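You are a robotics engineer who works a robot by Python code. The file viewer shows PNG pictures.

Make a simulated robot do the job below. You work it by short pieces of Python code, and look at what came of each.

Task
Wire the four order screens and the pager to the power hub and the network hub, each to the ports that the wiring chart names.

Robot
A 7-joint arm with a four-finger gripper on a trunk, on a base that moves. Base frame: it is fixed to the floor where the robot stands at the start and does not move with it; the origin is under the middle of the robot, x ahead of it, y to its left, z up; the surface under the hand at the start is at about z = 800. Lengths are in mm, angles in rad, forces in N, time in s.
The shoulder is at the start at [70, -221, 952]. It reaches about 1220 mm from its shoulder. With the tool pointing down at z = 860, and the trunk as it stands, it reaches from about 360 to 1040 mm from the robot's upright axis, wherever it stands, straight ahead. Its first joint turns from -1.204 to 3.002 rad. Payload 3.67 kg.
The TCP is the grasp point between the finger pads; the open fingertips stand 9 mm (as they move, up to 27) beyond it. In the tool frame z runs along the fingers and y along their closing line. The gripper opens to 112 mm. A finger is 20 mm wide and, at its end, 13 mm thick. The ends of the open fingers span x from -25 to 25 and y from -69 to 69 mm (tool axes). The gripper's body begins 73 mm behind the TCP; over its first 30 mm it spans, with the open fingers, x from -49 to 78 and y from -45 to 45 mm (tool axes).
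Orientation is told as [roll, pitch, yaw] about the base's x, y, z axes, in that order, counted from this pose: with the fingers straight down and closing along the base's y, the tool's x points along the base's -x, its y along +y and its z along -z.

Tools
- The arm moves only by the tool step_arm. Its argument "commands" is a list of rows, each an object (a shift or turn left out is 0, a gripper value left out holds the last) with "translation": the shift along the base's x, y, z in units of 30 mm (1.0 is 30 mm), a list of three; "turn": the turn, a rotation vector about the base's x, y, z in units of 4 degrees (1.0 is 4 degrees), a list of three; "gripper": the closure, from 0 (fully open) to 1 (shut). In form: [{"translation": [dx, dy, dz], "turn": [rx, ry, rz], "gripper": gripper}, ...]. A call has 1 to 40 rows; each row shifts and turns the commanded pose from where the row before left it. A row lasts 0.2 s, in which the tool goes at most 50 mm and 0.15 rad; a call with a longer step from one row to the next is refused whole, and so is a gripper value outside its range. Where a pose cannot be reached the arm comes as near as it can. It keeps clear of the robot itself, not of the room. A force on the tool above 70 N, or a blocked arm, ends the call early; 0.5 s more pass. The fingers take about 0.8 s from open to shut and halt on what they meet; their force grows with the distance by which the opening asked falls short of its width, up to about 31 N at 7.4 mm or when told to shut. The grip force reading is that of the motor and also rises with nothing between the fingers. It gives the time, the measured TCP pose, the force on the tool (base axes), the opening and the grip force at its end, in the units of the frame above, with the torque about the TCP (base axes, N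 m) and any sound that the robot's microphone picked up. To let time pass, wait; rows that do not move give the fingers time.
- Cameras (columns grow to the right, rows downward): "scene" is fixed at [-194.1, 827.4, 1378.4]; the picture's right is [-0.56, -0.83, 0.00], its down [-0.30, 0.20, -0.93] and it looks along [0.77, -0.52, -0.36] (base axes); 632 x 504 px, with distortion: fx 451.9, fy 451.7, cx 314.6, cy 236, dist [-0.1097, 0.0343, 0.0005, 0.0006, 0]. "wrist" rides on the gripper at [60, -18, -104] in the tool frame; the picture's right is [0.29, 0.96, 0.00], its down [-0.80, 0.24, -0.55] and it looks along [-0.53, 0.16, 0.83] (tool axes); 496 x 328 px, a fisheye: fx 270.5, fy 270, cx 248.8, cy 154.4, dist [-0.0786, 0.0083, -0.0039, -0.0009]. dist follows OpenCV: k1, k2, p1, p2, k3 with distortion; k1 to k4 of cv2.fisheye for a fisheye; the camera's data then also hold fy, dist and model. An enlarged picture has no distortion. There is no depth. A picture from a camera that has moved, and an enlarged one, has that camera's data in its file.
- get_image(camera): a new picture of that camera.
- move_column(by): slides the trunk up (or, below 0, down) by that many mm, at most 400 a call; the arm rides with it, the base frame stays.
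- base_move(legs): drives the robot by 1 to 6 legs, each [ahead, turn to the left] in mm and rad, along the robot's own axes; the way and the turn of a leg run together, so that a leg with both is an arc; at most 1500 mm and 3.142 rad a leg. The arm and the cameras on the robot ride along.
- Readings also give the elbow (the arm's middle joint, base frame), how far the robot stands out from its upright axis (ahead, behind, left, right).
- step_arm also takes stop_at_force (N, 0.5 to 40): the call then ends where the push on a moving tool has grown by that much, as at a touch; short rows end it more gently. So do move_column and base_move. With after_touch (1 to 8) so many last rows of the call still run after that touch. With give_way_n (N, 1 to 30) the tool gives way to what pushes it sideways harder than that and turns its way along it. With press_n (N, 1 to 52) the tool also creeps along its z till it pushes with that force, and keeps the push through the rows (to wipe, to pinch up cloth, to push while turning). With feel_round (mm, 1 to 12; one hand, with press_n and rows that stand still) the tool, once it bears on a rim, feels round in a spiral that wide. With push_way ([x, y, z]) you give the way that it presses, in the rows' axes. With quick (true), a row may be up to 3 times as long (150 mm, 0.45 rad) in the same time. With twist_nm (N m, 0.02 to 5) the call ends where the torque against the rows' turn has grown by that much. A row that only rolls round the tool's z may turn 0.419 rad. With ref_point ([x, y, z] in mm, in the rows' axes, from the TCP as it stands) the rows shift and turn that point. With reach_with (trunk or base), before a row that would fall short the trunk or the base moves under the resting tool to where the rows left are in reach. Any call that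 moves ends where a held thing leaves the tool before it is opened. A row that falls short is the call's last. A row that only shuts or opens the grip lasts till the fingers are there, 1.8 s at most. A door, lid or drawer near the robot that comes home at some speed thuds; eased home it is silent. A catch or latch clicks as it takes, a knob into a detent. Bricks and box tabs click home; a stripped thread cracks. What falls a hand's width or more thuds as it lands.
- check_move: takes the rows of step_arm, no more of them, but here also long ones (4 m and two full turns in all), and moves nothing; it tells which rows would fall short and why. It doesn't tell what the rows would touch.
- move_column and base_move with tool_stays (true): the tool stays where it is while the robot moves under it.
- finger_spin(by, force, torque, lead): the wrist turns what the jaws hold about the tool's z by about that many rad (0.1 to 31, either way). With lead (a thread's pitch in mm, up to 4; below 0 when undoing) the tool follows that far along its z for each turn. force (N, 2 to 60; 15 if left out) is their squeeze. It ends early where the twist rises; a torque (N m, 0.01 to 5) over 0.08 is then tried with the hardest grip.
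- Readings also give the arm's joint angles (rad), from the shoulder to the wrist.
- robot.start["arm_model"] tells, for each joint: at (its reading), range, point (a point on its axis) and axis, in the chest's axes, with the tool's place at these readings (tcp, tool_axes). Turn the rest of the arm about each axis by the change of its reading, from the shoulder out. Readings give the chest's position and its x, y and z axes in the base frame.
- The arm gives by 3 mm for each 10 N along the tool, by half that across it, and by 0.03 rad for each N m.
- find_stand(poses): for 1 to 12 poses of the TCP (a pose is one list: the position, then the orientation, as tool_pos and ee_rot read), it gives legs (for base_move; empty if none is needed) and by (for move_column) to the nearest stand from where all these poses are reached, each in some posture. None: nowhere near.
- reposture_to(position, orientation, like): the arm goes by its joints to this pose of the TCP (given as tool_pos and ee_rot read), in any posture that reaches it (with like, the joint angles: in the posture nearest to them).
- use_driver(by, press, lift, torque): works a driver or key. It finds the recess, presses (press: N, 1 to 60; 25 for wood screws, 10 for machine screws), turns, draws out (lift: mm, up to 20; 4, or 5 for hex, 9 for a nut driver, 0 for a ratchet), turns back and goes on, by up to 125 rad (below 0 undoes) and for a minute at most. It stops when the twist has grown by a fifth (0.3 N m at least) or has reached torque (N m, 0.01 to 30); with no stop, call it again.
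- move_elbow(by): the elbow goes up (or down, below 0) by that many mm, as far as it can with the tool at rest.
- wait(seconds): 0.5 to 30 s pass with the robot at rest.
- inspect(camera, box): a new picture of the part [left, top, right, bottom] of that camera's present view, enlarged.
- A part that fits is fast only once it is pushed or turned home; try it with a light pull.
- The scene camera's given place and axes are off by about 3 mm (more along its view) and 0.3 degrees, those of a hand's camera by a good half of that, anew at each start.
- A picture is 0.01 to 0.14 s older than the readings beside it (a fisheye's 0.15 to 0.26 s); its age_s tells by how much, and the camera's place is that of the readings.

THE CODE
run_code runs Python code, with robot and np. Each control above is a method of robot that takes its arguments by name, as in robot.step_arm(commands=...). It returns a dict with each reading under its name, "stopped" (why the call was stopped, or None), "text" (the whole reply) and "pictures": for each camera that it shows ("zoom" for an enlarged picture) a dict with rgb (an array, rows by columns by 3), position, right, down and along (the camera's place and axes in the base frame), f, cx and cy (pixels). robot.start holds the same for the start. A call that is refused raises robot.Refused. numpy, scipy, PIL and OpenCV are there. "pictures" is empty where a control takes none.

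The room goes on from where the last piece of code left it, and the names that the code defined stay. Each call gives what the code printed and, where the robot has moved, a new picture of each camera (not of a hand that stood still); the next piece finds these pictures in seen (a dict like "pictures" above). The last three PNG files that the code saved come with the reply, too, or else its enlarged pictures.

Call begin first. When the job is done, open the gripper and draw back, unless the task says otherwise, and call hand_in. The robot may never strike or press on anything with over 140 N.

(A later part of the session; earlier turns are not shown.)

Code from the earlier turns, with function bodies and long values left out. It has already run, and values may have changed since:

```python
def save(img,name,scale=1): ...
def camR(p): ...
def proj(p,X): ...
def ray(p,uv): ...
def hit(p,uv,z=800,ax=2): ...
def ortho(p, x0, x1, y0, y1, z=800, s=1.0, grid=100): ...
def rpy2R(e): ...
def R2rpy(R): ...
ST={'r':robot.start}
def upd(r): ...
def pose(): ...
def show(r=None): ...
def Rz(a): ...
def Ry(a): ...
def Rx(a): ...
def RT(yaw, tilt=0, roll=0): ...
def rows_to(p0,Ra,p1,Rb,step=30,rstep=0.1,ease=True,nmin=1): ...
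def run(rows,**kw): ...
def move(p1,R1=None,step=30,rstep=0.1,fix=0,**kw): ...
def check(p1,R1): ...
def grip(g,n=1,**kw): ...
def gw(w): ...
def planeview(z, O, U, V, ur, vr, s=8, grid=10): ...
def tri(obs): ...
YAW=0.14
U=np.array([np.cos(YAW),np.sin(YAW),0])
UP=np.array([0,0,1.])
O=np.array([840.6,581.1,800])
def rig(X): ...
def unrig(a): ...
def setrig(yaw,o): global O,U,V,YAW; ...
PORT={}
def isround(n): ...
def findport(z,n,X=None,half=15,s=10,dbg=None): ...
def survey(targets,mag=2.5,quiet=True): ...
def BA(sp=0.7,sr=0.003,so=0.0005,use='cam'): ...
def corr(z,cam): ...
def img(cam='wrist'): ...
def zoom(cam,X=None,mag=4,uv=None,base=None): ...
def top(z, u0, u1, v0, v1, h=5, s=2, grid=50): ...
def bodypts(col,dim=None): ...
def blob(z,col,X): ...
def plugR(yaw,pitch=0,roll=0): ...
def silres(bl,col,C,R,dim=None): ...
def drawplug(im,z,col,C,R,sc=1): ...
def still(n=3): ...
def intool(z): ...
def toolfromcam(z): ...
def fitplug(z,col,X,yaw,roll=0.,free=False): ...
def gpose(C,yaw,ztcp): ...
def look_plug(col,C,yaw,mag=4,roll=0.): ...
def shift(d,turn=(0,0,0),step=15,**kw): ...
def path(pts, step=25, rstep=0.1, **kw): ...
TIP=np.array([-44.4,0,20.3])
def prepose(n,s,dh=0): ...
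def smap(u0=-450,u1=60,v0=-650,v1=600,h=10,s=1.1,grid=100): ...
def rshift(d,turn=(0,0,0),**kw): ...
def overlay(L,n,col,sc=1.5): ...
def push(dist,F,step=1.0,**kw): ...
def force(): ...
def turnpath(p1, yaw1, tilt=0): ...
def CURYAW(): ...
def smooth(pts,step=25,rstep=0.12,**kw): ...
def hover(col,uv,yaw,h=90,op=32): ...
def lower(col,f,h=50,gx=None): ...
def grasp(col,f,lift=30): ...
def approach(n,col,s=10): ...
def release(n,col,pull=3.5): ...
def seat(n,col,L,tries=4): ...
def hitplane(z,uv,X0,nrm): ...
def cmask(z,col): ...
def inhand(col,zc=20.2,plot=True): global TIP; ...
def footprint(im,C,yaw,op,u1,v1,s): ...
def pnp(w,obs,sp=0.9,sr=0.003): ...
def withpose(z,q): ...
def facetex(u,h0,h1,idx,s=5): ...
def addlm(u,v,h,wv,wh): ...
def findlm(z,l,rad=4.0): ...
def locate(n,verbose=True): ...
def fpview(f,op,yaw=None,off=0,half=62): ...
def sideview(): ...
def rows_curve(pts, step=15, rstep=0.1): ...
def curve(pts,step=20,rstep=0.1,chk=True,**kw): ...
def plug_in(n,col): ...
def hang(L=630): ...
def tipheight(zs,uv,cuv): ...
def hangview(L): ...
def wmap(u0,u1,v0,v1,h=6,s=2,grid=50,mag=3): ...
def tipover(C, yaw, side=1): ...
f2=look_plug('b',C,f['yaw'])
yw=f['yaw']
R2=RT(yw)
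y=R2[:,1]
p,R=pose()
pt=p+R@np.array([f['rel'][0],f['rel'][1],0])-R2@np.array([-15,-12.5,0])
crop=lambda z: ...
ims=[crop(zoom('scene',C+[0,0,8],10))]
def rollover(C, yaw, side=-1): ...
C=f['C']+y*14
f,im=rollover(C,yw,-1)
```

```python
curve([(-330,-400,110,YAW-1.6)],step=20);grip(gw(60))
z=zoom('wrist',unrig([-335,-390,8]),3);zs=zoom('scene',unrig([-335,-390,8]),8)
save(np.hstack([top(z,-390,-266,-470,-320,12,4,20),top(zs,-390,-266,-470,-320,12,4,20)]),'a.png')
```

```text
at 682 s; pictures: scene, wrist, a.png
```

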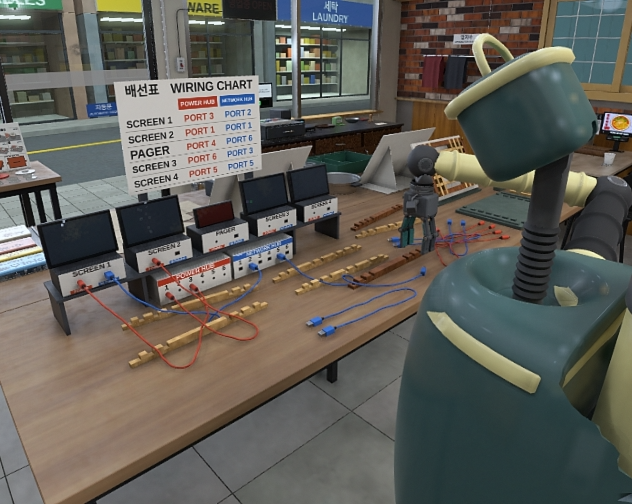

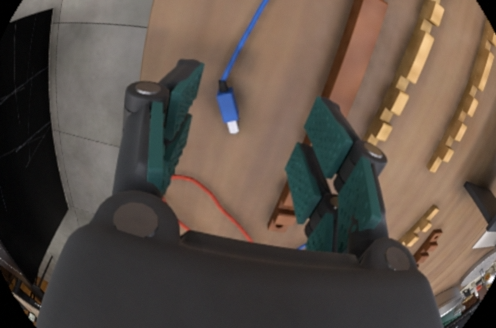

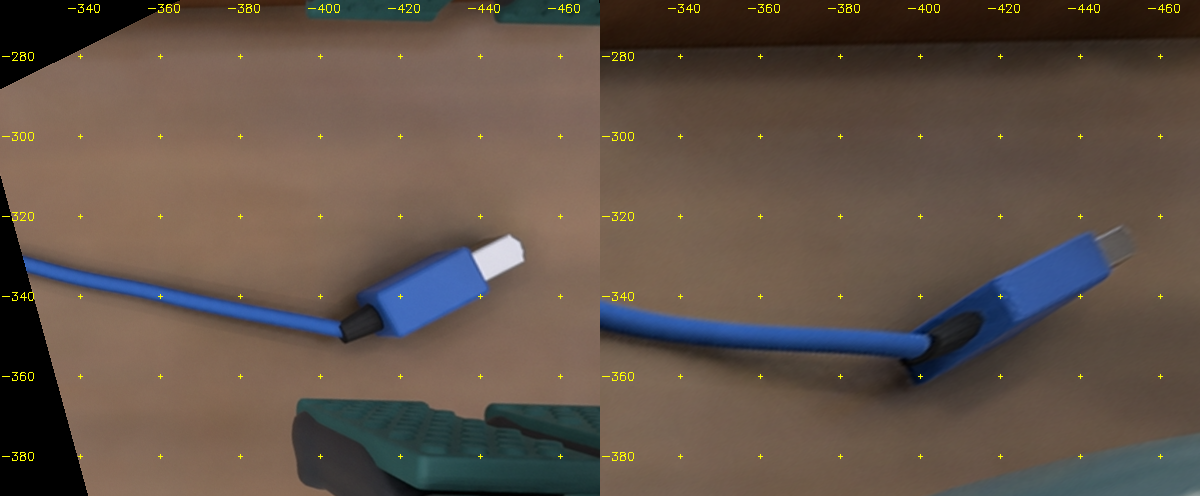

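```python
yw=YAW-1.76;grip(gw(22))
curve([(-340.5,-366,70,yw),(-340.5,-366,34,yw)],step=12)
r=upd(robot.step_arm(commands=[dict(translation=[0,0,-0.8/30])]*14,stop_at_force=2.5));print(r['stopped'],pose()[0])
grip(1);show()
c=rig(pose()[0])
curve([(c[0]+8,c[1]-14,c[2]+30,yw),(c[0]+18,c[1]-40,c[2]+56,yw)],step=8)
upd(robot.wait(seconds=1.5))
p,R=pose();X=p+R@[-40,0,50];zw=zoom('wrist',X,3.5);zs=zoom('scene',X,10);save(np.hstack([zw['rgb'],zs['rgb'][4:500]]),'a.png')
```

```text
stopped in row 9: the force on the tool changed by as much as was asked; the commanded pose now lies on the row's line, as far along as the tool got [592.1 -26.6 827.6]
t 688.9 p [592.0, -27.0, 827.3] rpy [0.0, 0.0, -1.605] F [0.4, -0.2, -0.1] T [-0.03, -0.02, 0.0] w 3.4 ff 29.3 stop None
at 695 s; pictures: scene, wrist, a.png
```

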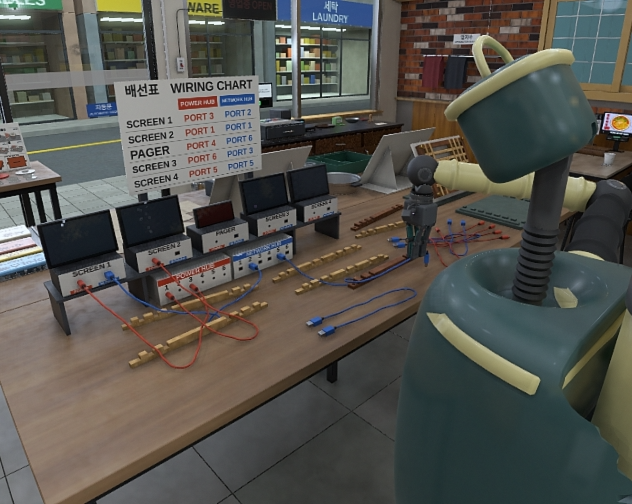

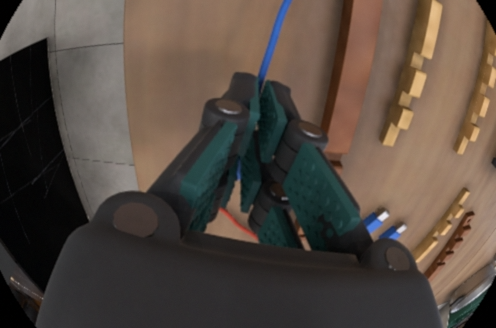

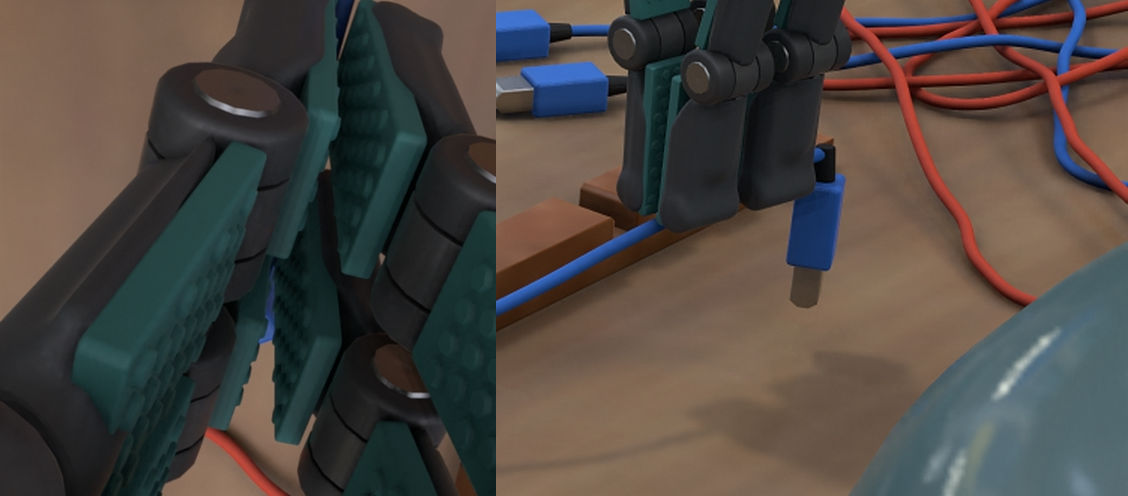

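```python
p,R=pose();E=p+R@[-35,0,0];print(rig(E),tipheight(zs,(309,311),rig(E)[:2]),tipheight(zs,(330,150),rig(E)[:2]))
y1=CURYAW()+0.6
move(E-RT(y1)@[-35,0,0],RT(y1),step=6,rstep=0.06);upd(robot.wait(seconds=1))
p,R=pose();X=p+R@[-40,0,50];zs=zoom('scene',X,10);save(zs['rgb'],'a.png');print(ST['r']['joint angles'])
```

```text
[-330.72 -440.84   83.4 ] [-333.74 -442.73   15.65] [-334.92 -443.46   67.67]
[2.576, 1.401, 0.831, 2.19, -1.302, -1.696, 1.869]
at 701 s; pictures: scene, wrist, a.png
```

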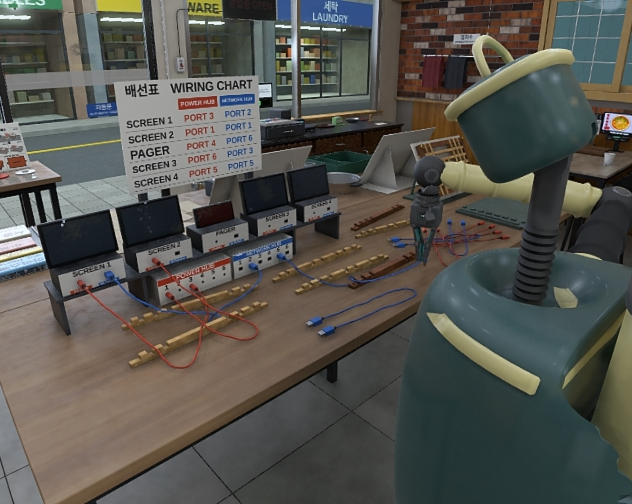

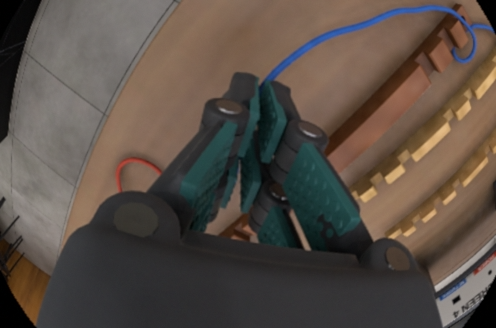

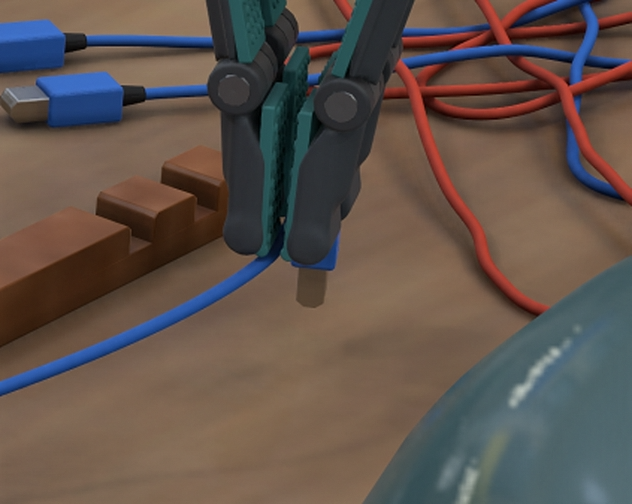

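```python
y1=YAW-1.95;E=np.array([-378,-445.,83.4]);off=rig(O+RT(y1)@[35,0,0])
curve([(*(E+off),y1)],step=8,rstep=0.07);upd(robot.wait(seconds=1.5))
p,R=pose();A=zoom('scene',p+R@[-40,0,50],10)['rgb'][4:500,68:564]
az=np.radians(42);dv=np.array([np.cos(az),np.sin(az),0]);E0=E+off-[0,0,13]
curve([(*E0,y1)]+[(*(E0+dv*52*np.sin(t)-[0,0,50*(1-np.cos(t))]),y1) for t in np.radians([10,20,35,50,65,78])],step=5)
p,R=pose();save(np.hstack([A,zoom('scene',p+R@[-40,0,20],10)['rgb'][4:500,68:564]]),'a.png');show()
```

```text
t 713.9 p [608.3, -36.4, 832.4] rpy [0.001, 0.0, -1.797] F [-0.6, 0.5, 0.1] T [0.0, -0.01, 0.02] w 3.2 ff 30.6 stop None
at 714 s; pictures: scene, wrist, a.png
```

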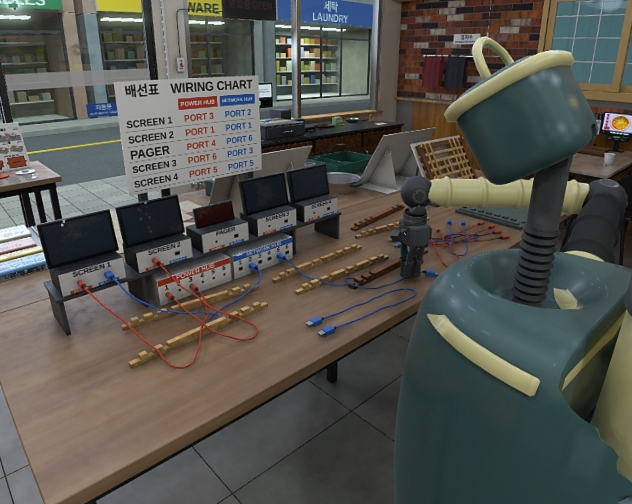

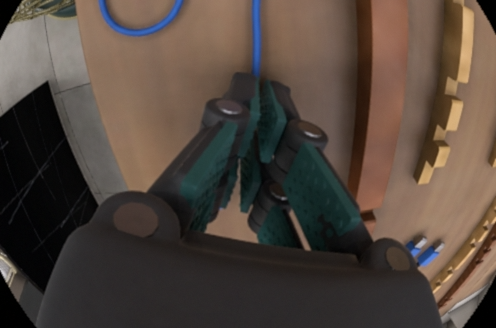

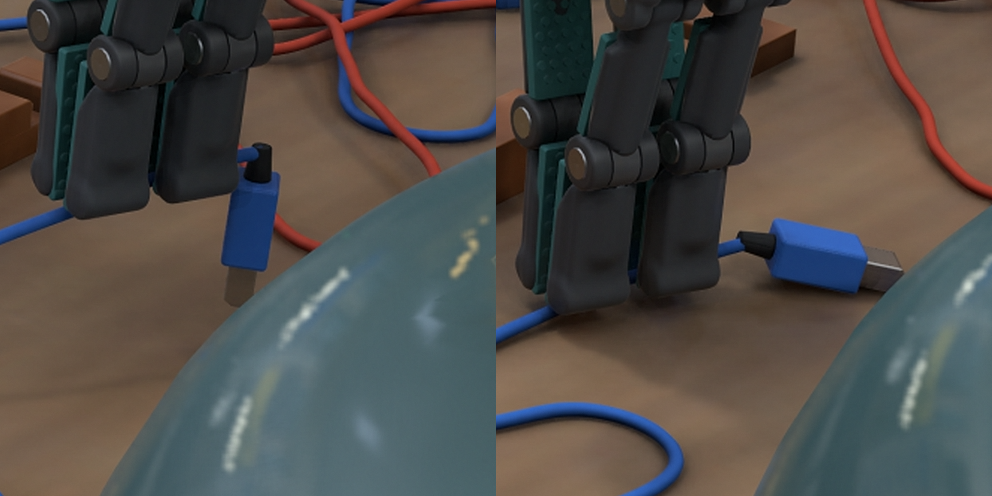

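```python
c=rig(pose()[0])
curve([(c[0]-2,c[1]+8,c[2]-4,y1),(c[0]-4,c[1]+38,c[2]-4,y1+0.15)],step=6)
grip(gw(22));rshift([0,0,60])
f=hover('b',(-350,-392),YAW-1.95,h=95,op=60);save(np.hstack([f['im'],fpview(f,30)]),'a.png')
```

```text
plug [-349.43 -400.28    7.1 ] yaw -1.985 rms 0.27 rel [-25.72   4.81  87.45] dyaw -0.036 | free h 3.5 pitch -0.01 roll -0.01 rms 0.11
at 722 s; pictures: scene, wrist, a.png
```

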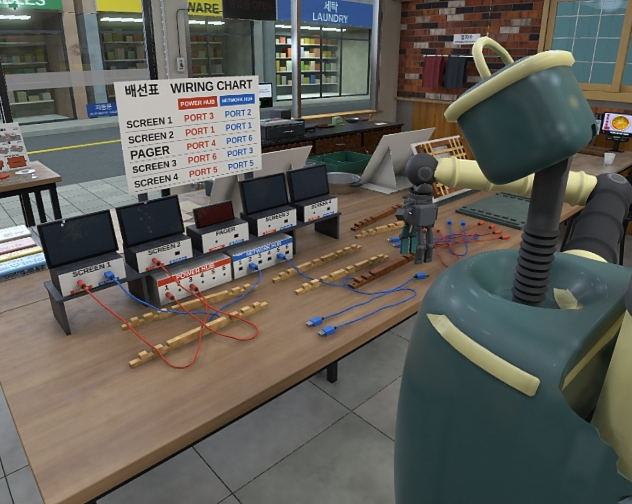

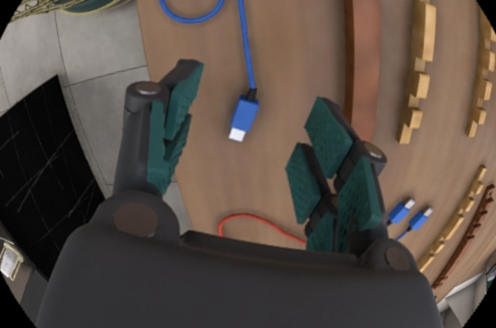

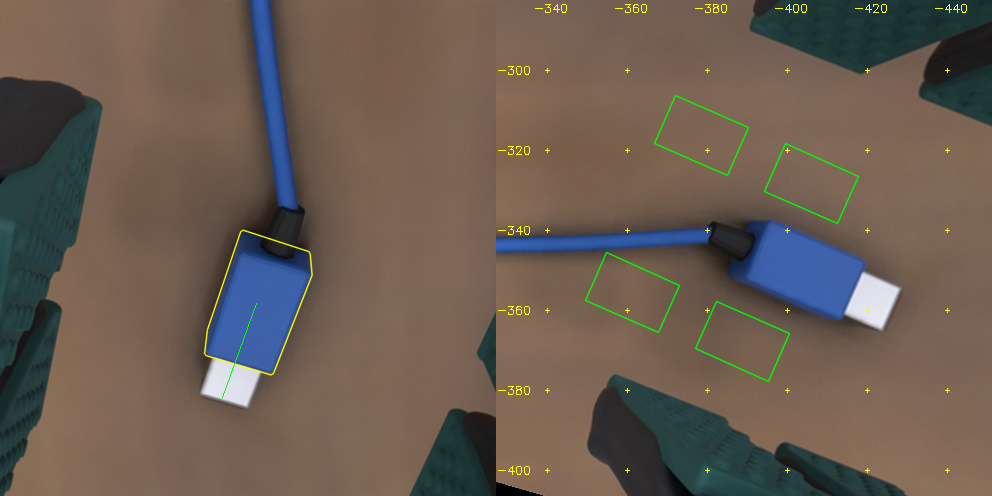

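```python
grip(gw(36));f=lower('b',f,h=50);ims=[f['im']]
h=grasp('b',f);ims.append(h['im']);save(np.hstack(ims),'a.png');assert h['ok']
y0=CURYAW()
curve([(-320,-310,230,y0+0.3),(-230,-270,440,y0+1.0),(-170,-330,480,YAW)],step=18,rstep=0.12)
save(zoom('scene',unrig([-180,-270,150]),2.5)['rgb'],'b.png')
```

```text
plug [-348.68 -401.17    7.1 ] yaw -1.987 rms 0.30 rel [-16.7    1.22  43.17] dyaw -0.002 | free h 3.8 pitch 0.07 roll -0.01 rms 0.13
touch 827.7
t 729.0 p [598.0, -43.9, 828.0] rpy [0.003, -0.002, -1.84] F [0.4, 0.1, 1.2] T [0.01, -0.03, -0.03] w 16.3 ff 31.1 stop None
in hand: front x -33.0, right edge y 8.4, width 16.3 TIP [-46.51   0.    20.2 ]
at 739 s; pictures: scene, wrist, a.png, b.png
```

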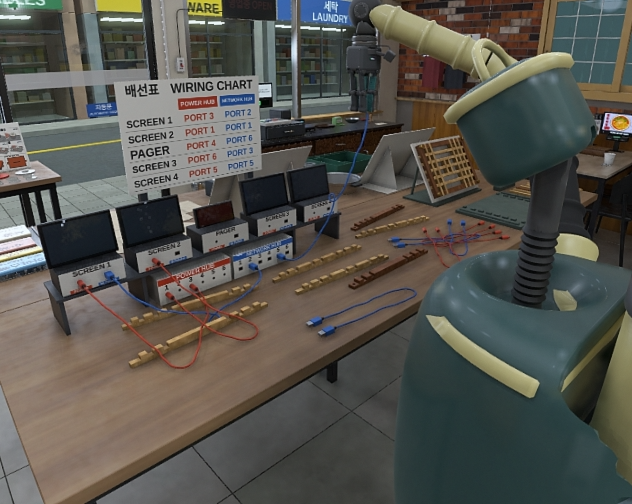

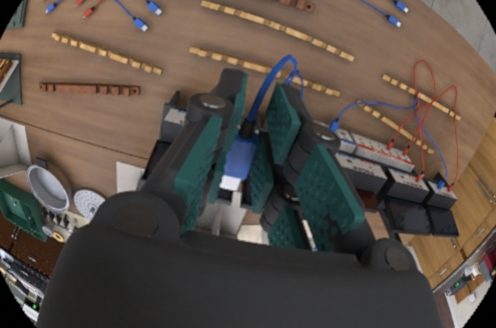

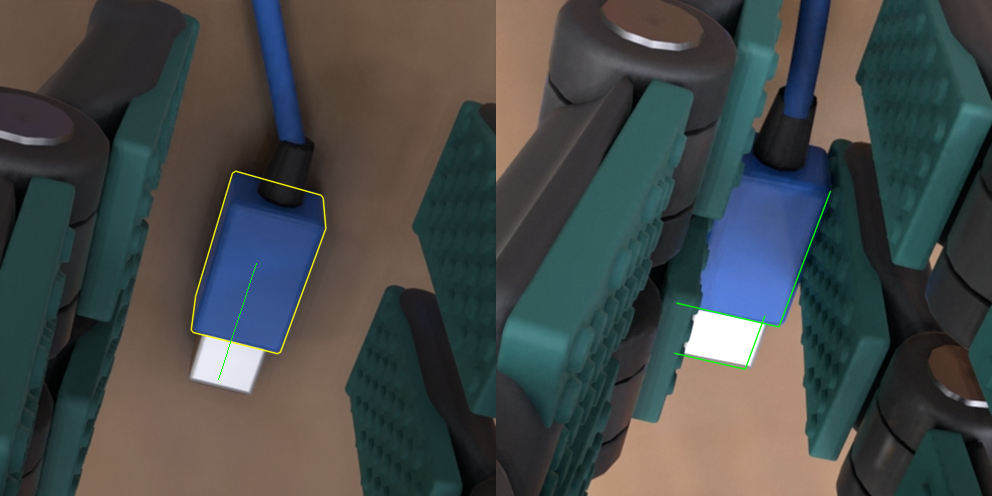

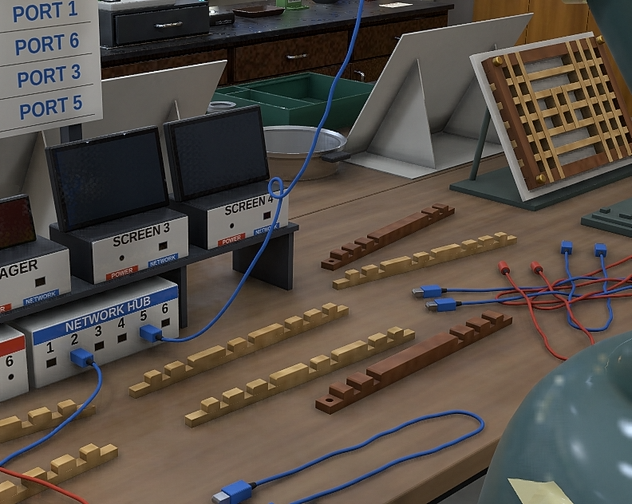

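```python
h=inhand('b');TIP[1]=0.2
a=rig(prepose('S4n',40,25))
curve([(a[0]-40,a[1],320,YAW),(*a,YAW)],step=18)
move(prepose('S4n',16,0),RT(YAW),step=12)
print(check(prepose('S4n',-20),RT(YAW)))
L,ok=plug_in('S4n','b')
```

```text
in hand: front x -33.0, right edge y 8.8, width 16.0 TIP [-46.52   0.    20.2 ]
every row is in reach
tip-port [-17.91  -1.17   1.91] rot [ 9. -2. -5.] holes 5 marks 4 res 2.1 dcam [ 0.17 -0.92  0.53]
tip-port [-5.    1.71 -0.74] rot [ 8. -1. -5.] holes 4 marks 5 res 1.2 dcam [-1.63 -0.02  0.57]
tip-port [-2.87  0.07 -0.11] rot [ 8. -1. -5.] holes 4 marks 5 res 1.0 dcam [-1.15 -0.04  1.65]
push: rig [ -18.26 -394.74  141.2 ] F [-2.94  1.27  0.6 ] |  | []
tip-port [ 6.23  0.09 -0.15] rot [ 6.  4. -5.] holes 3 marks 2 res 0.9 dcam [-0.62  0.29 -0.21]
push: rig [ -12.76 -393.88  141.7 ] F [-18.83  -1.31  -1.5 ] |  | ['heard: snap']
tip-port [14.16  0.17 -0.27] rot [ 1. 10. -3.] holes 3 marks 2 res 1.1 dcam [-0.94 -0.15  0.28]
pull test F [6.77 0.56 2.5 ] depth before/after 14.2 13.5
S4n DONE
at 764 s; pictures: scene, wrist, a.png
```

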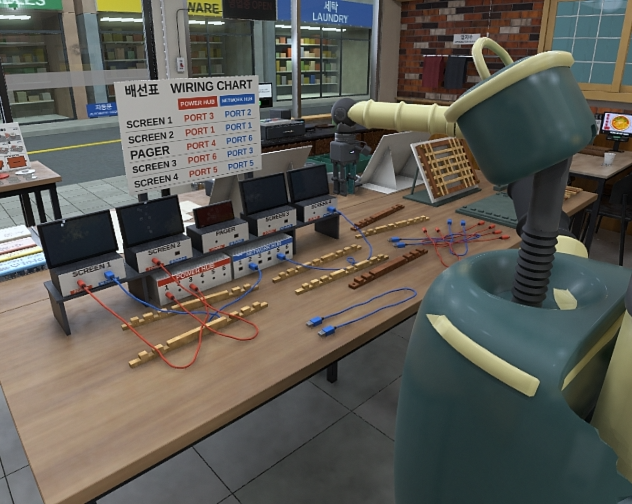

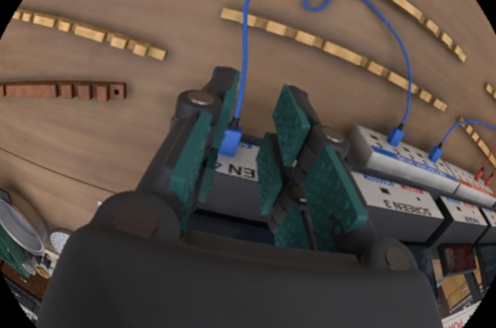

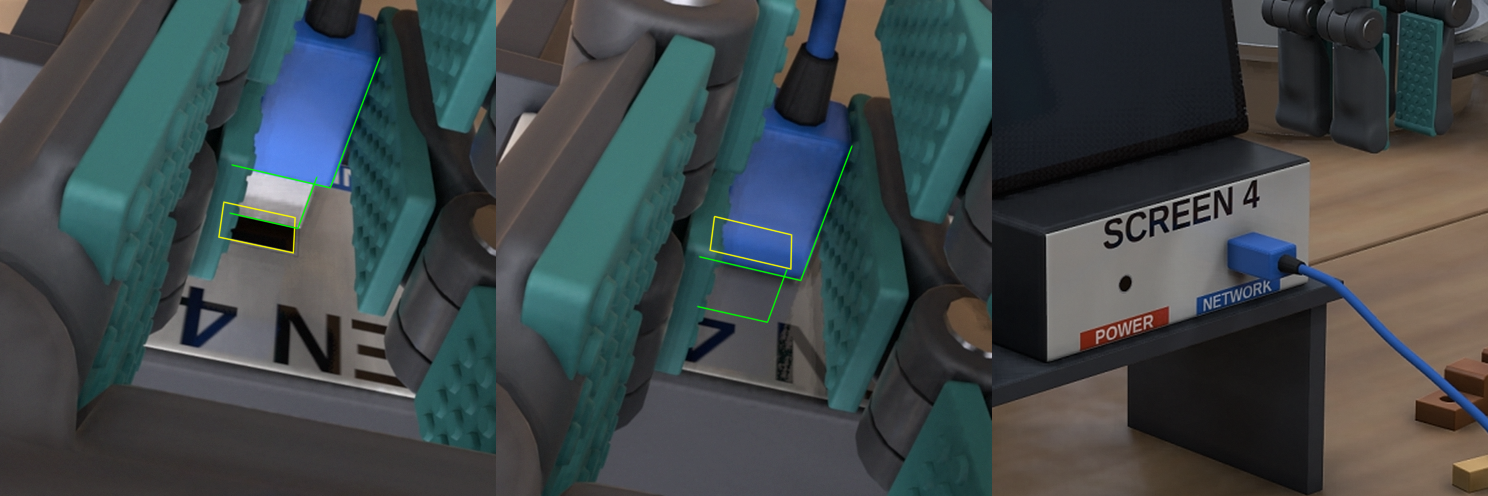

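```python
curve([(-200,-250,230,YAW+0.4)],step=35)
f=hover('b',(-322,-17),YAW+1.52,h=100,op=60);ims=[f['im'],fpview(f,30)]
grip(gw(30));f=lower('b',f,h=50)
h=grasp('b',f);ims.append(h['im']);save(np.hstack(ims),'a.png');assert h['ok']
y0=CURYAW()
curve([(-330,-130,200,y0-0.2),(-260,-190,360,y0-0.8),(-100,-197,370,YAW)],step=18,rstep=0.12)
save(zoom('scene',unrig([-200,-150,130]),2.5)['rgb'],'b.png')
```

```text
plug [-323.66  -19.72    7.1 ] yaw 1.506 rms 0.23 rel [-14.44  -0.3   92.9 ] dyaw -0.013 | free h 4.2 pitch -0.02 roll -0.01 rms 0.11
plug [-322.73  -18.38    7.1 ] yaw 1.507 rms 0.59 rel [-20.59   0.33  41.86] dyaw -0.000 | free h 3.7 pitch -0.15 roll -0.01 rms 0.12
touch 826.7
t 779.1 p [560.5, 302.8, 827.4] rpy [0.002, 0.0, 1.665] F [-0.5, -0.4, -0.1] T [0.03, 0.0, 0.02] w 16.6 ff 30.4 stop None
in hand: front x -30.0, right edge y 8.5, width 16.6 TIP [-43.46   0.    20.2 ]
at 788 s; pictures: scene, wrist, a.png, b.png
```

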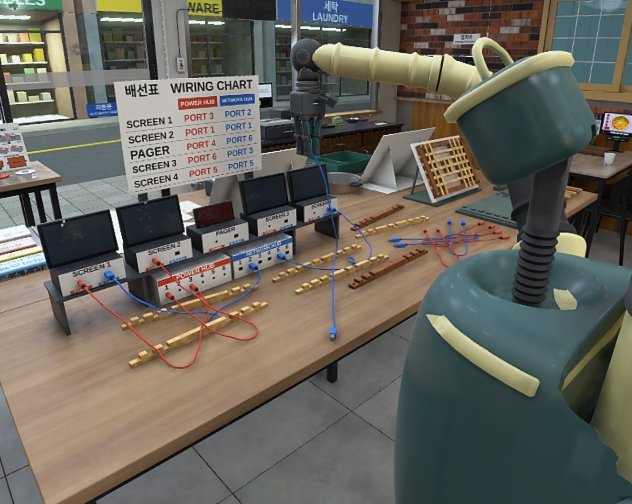

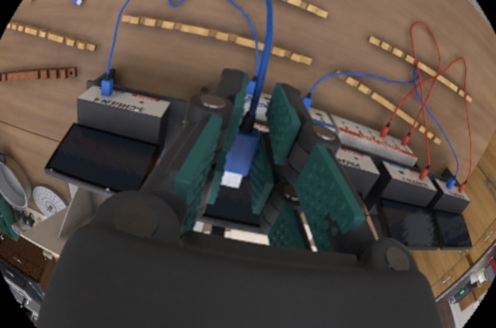

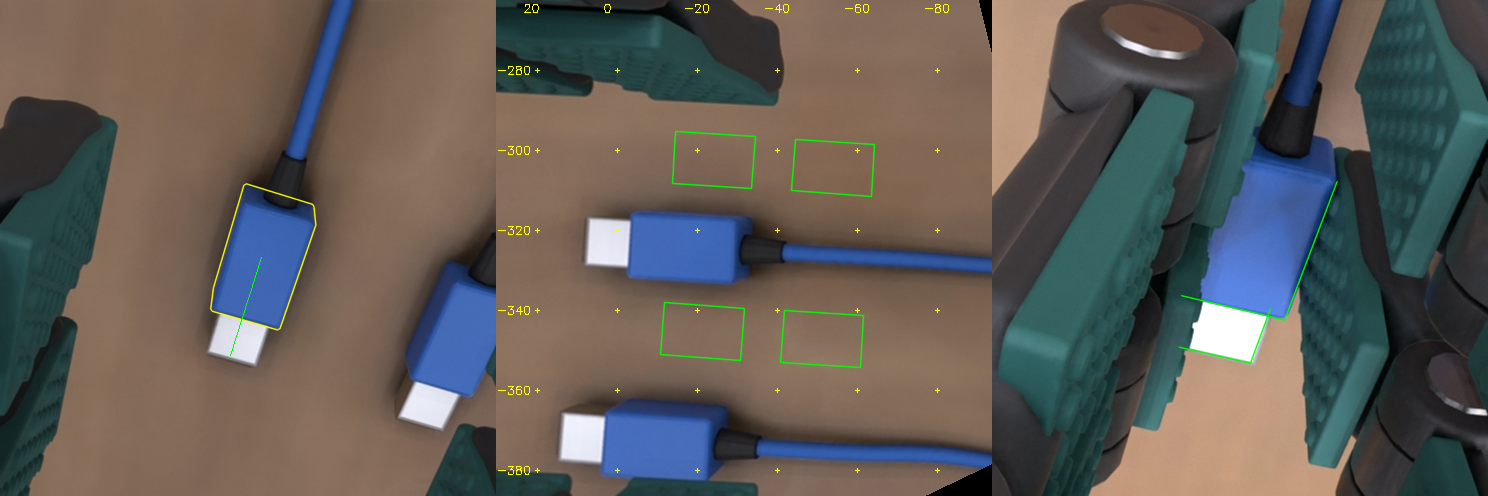

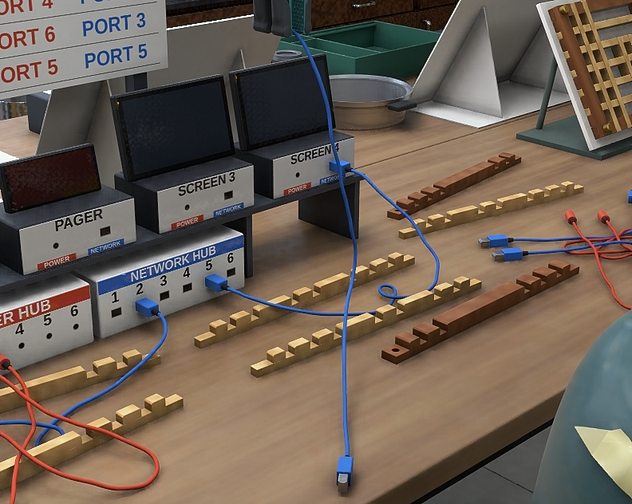

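```python
A=smap(-450,-230,-200,100,8,1.6,50)
curve([(-90,-300,450,YAW)],step=12)
B=smap(-450,-230,-200,100,8,1.6,50)
save(np.hstack([A,B]),'a.png')
```

```text
at 791 s; pictures: scene, wrist, a.png
```

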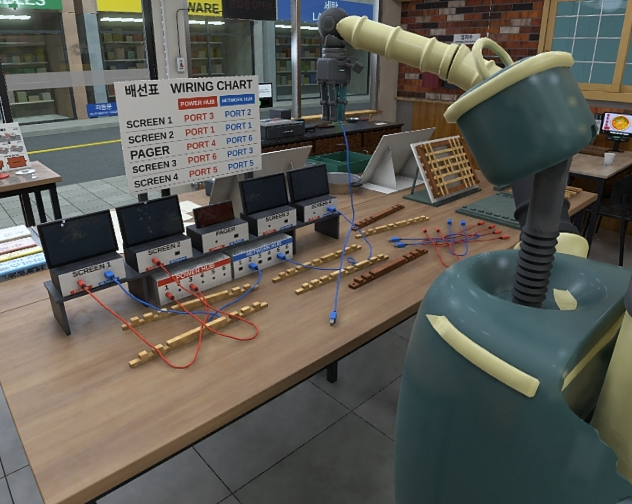

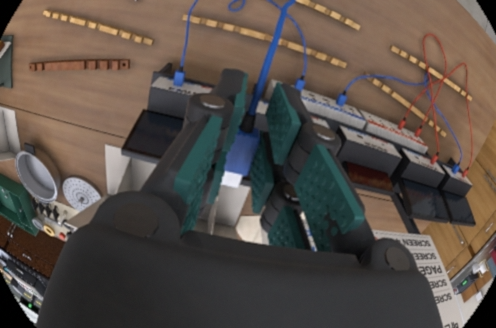

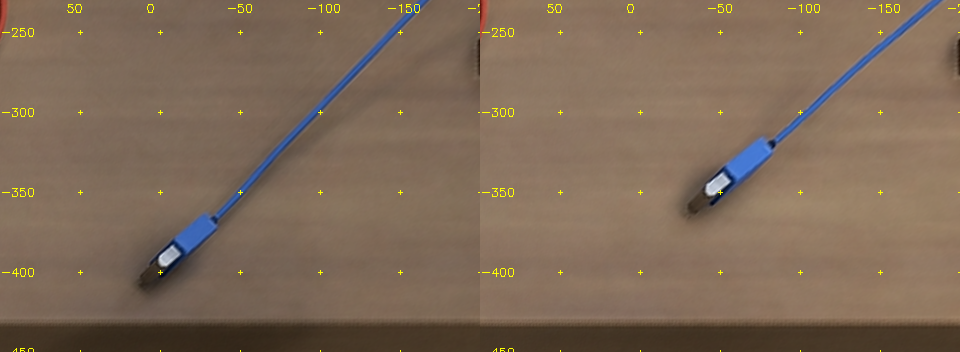

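```python
h=inhand('b');TIP[1]=0.15
a=rig(prepose('N6',18,40))
curve([(a[0]-15,a[1]-10,300,YAW),(*a,YAW)],step=16)
L=locate('N6');rshift([-14-L['e'][0],-L['e'][1]-0.5,-20],step=8)
L=locate('N6')
save(np.hstack([overlay(L,'N6','b',1),zoom('wrist',uv=(290,90),mag=3)['rgb'],zoom('scene',PORT['N6']-40*U,6)['rgb'][4:500,68:564]]),'a.png')
```

```text
in hand: front x -29.9, right edge y 8.5, width 16.6 TIP [-43.42   0.    20.2 ]
tip-port [-17.84   2.77  41.31] rot [ 4. -4. -6.] holes 6 marks 8 res 1.2 dcam [-0.42  0.72  0.06]
tip-port [-13.25  -0.97  21.57] rot [ 4. -4. -6.] holes 6 marks 6 res 1.4 dcam [0.04 2.54 0.76]
at 799 s; pictures: scene, wrist, a.png
```

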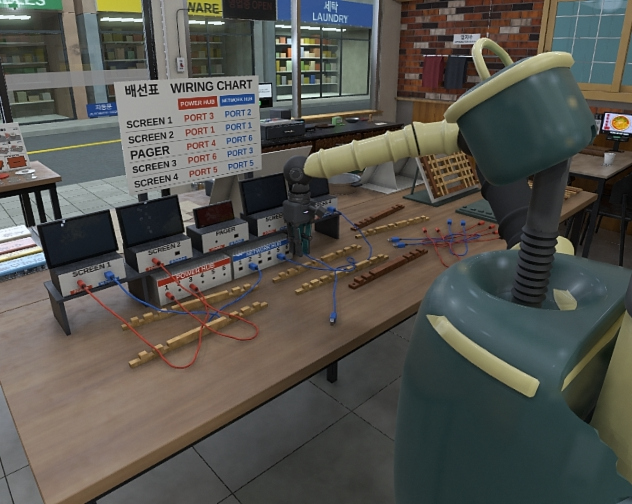

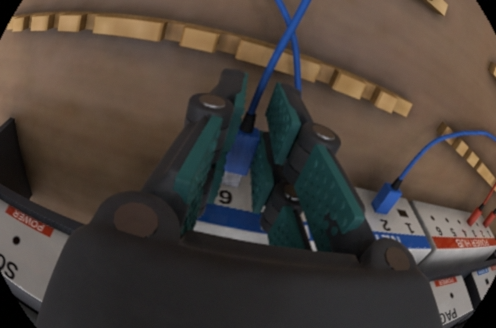

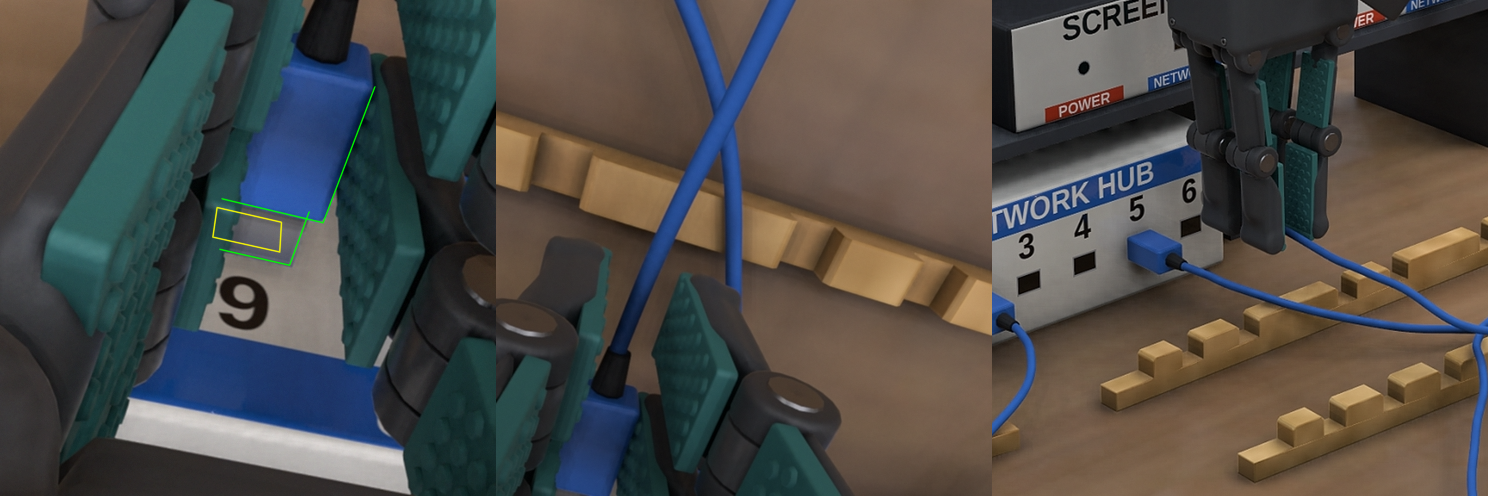

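```python
rshift([7,0.5,0],step=5)
r=rshift([0,0,-20.5],step=3,stop_at_force=4);show()
if not r['stopped']: L,ok=plug_in('N6','b')
```

```text
t 802.8 p [856.4, 185.3, 847.2] rpy [0.004, -0.006, 0.152] F [0.8, -0.4, 0.4] T [0.01, 0.0, 0.0] w 16.0 ff 30.8 stop None
tip-port [-6.84 -0.93  0.56] rot [ 5. -5. -5.] holes 6 marks 7 res 9.1 dcam [-2.41 -0.92  1.6 ]
tip-port [-3.95  0.63 -1.89] rot [ 4. -4. -5.] holes 5 marks 8 res 1.9 dcam [-0.5   0.99  0.17]
tip-port [-3.77  0.09  0.55] rot [ 5. -5. -6.] holes 5 marks 8 res 1.9 dcam [ 0.2  -0.2   0.38]
push: rig [ -36.12 -198.74   48.5 ] F [-3.33  1.33 -2.3 ] |  | []
tip-port [ 6.08 -0.16 -0.17] rot [ 3. -1. -4.] holes 5 marks 11 res 2.1 dcam [-1.85  1.06 -1.17]
push: rig [ -28.92 -199.35   49.7 ] F [-14.3    1.73  -1.  ] |  | ['heard: snap']
tip-port [13.37 -0.36 -0.23] rot [ 2.  6. -6.] holes 7 marks 11 res 2.1 dcam [-0.42  0.52  1.7 ]
pull test F [ 6.02 -0.33 -4.5 ] depth before/after 13.4 13.2
N6 DONE
at 822 s; pictures: scene, wrist, a.png
```

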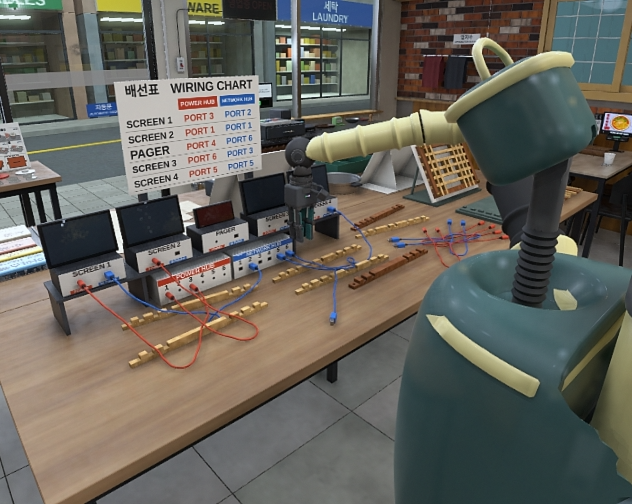

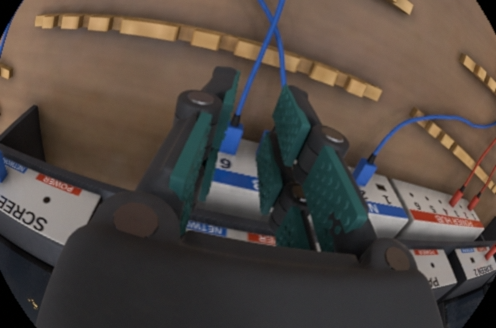

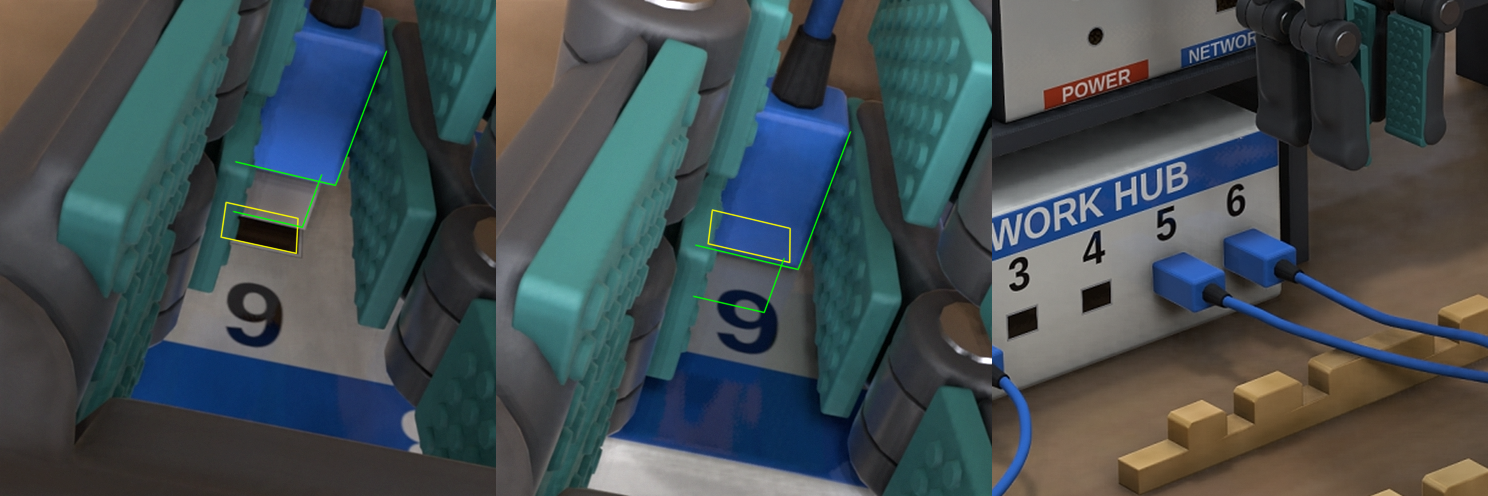

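```python
curve([(-160,-350,260,YAW),(-170,-680,230,YAW-0.7)],step=35)
f=hover('r',(-142,-722),YAW-0.8,h=100,op=60);ims=[f['im'],fpview(f,28)]
save(np.hstack(ims),'a.png')
```

```text
plug [-142.11 -722.52    7.1 ] yaw -0.788 rms 0.19 rel [-19.35  -3.04  92.01] dyaw 0.012 | free h 6.6 pitch 0.07 roll 0.00 rms 0.17
at 831 s; pictures: scene, wrist, a.png
```

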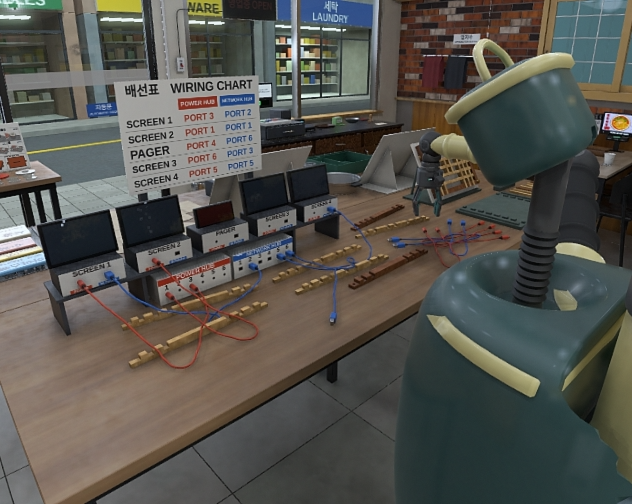

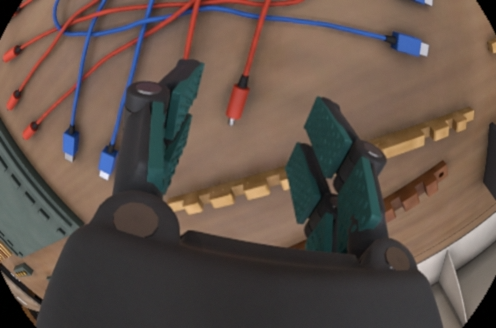

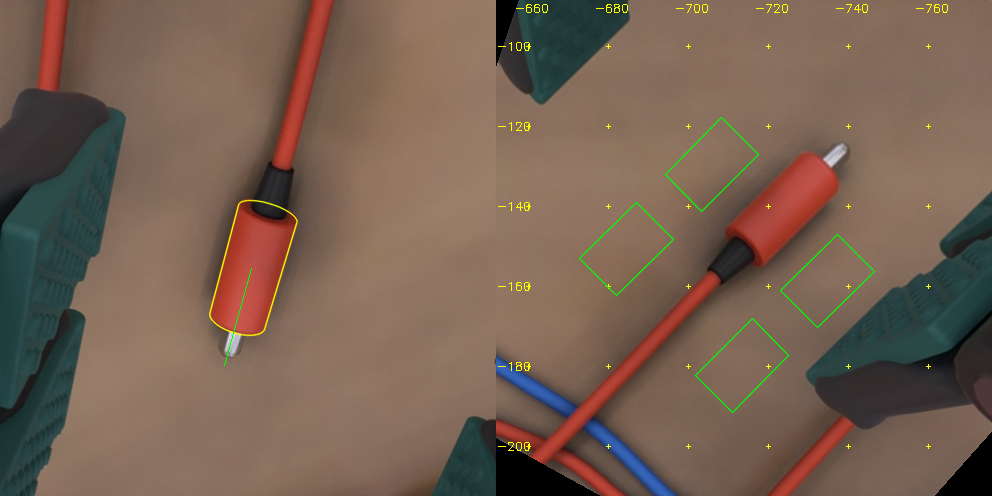

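```python
grip(gw(28));f=lower('r',f,h=50);ims=[f['im']]
h=grasp('r',f);ims.append(h['im']);assert h['ok']
y0=CURYAW()
curve([(-230,-670,200,y0),(-250,-660,340,y0+0.3)],step=16)
ims.append(zoom('scene',unrig([-270,-700,60]),4)['rgb'][4:500]);save(np.hstack(ims),'a.png')
```

```text
plug [-141.43 -722.24    7.1 ] yaw -0.790 rms 0.34 rel [-15.99   1.46  44.79] dyaw 0.002 | free h 3.0 pitch 0.16 roll -0.00 rms 0.23
touch 827.4
t 837.8 p [830.7, -336.2, 827.9] rpy [-0.001, -0.003, -0.632] F [-0.1, 0.9, -0.2] T [-0.02, 0.03, -0.01] w 12.9 ff 31.1 stop None
in hand: front x -31.2, right edge y 5.3, width 12.9 TIP [-40.94   0.    20.2 ]
at 846 s; pictures: scene, wrist, a.png
```

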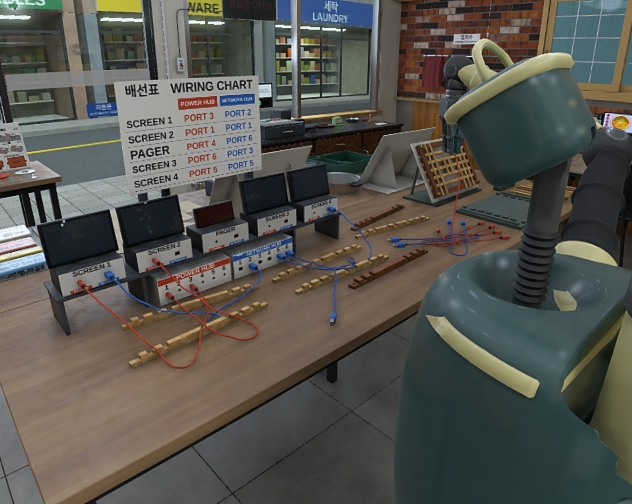

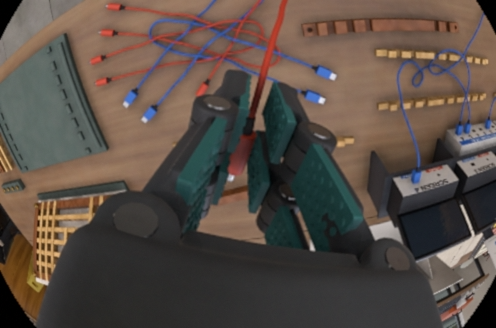

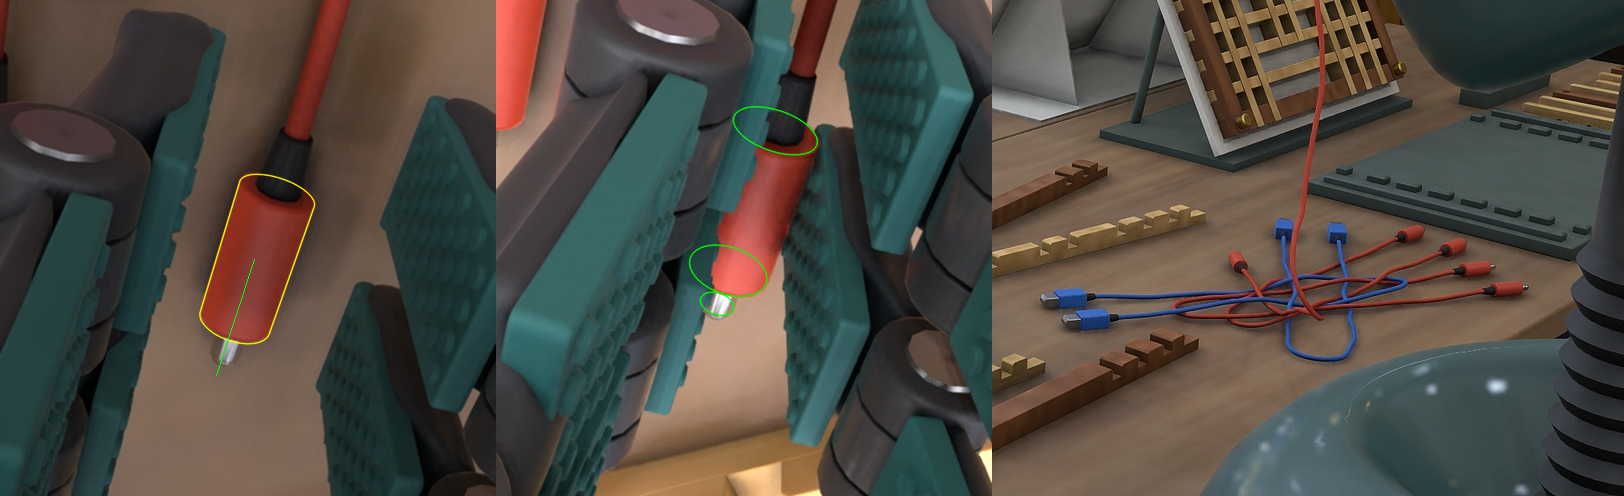

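```python
curve([(-175,-730,400,YAW-0.2)],step=14)
upd(robot.move_column(by=300));upd(robot.wait(seconds=2));show()
save(wmap(-420,-60,-1000,-480,s=1.8),'a.png')
```

```text
t 855.3 p [816.3, -359.4, 1500.7] rpy [0.0, -0.004, -0.043] F [0.3, 0.1, -0.4] T [0.0, -0.01, 0.0] w 12.9 ff 30.9 stop None
at 856 s; pictures: scene, wrist, a.png
```

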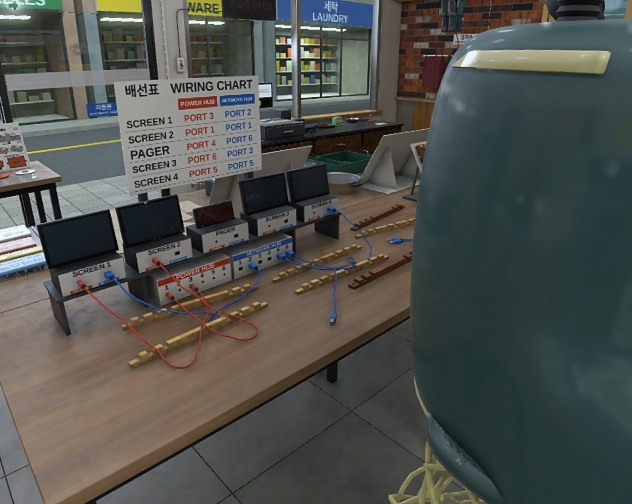

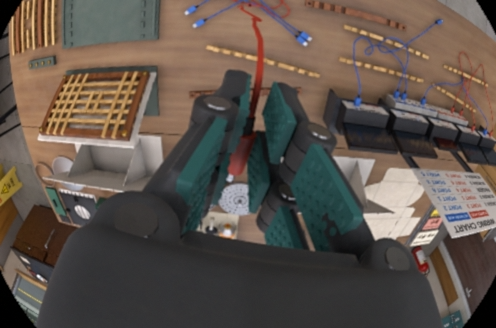

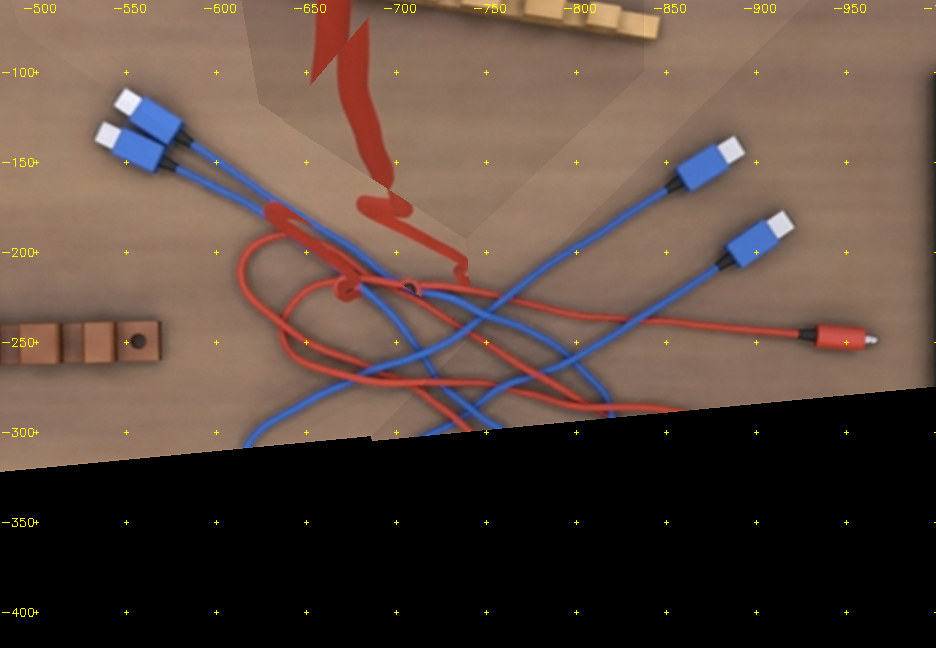

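```python
LR=644
curve([(-306,-570,LR+45,YAW)],step=12);upd(robot.wait(seconds=10))
curve([(-306,-570,LR+10,YAW),(-306,-520,LR-10,YAW),(-300,-400,LR-60,YAW),(-240,-340,540,YAW)],step=14)
upd(robot.move_column(by=-200,tool_stays=True))
curve([(-120,-328,460,YAW)],step=16)
upd(robot.move_column(by=-100,tool_stays=True))
h=inhand('r',20.6);TIP[1]=0.25
a=rig(prepose('S4p',40,25))
curve([(a[0]-30,a[1],320,YAW),(*a,YAW)],step=18)
save(smap(-450,20,-700,100,10,1.3,50),'b.png')
```

```text
in hand: front x -31.6, right edge y 5.4, width 12.5 TIP [-41.3   0.   20.6]
at 893 s; pictures: scene, wrist, b.png
```

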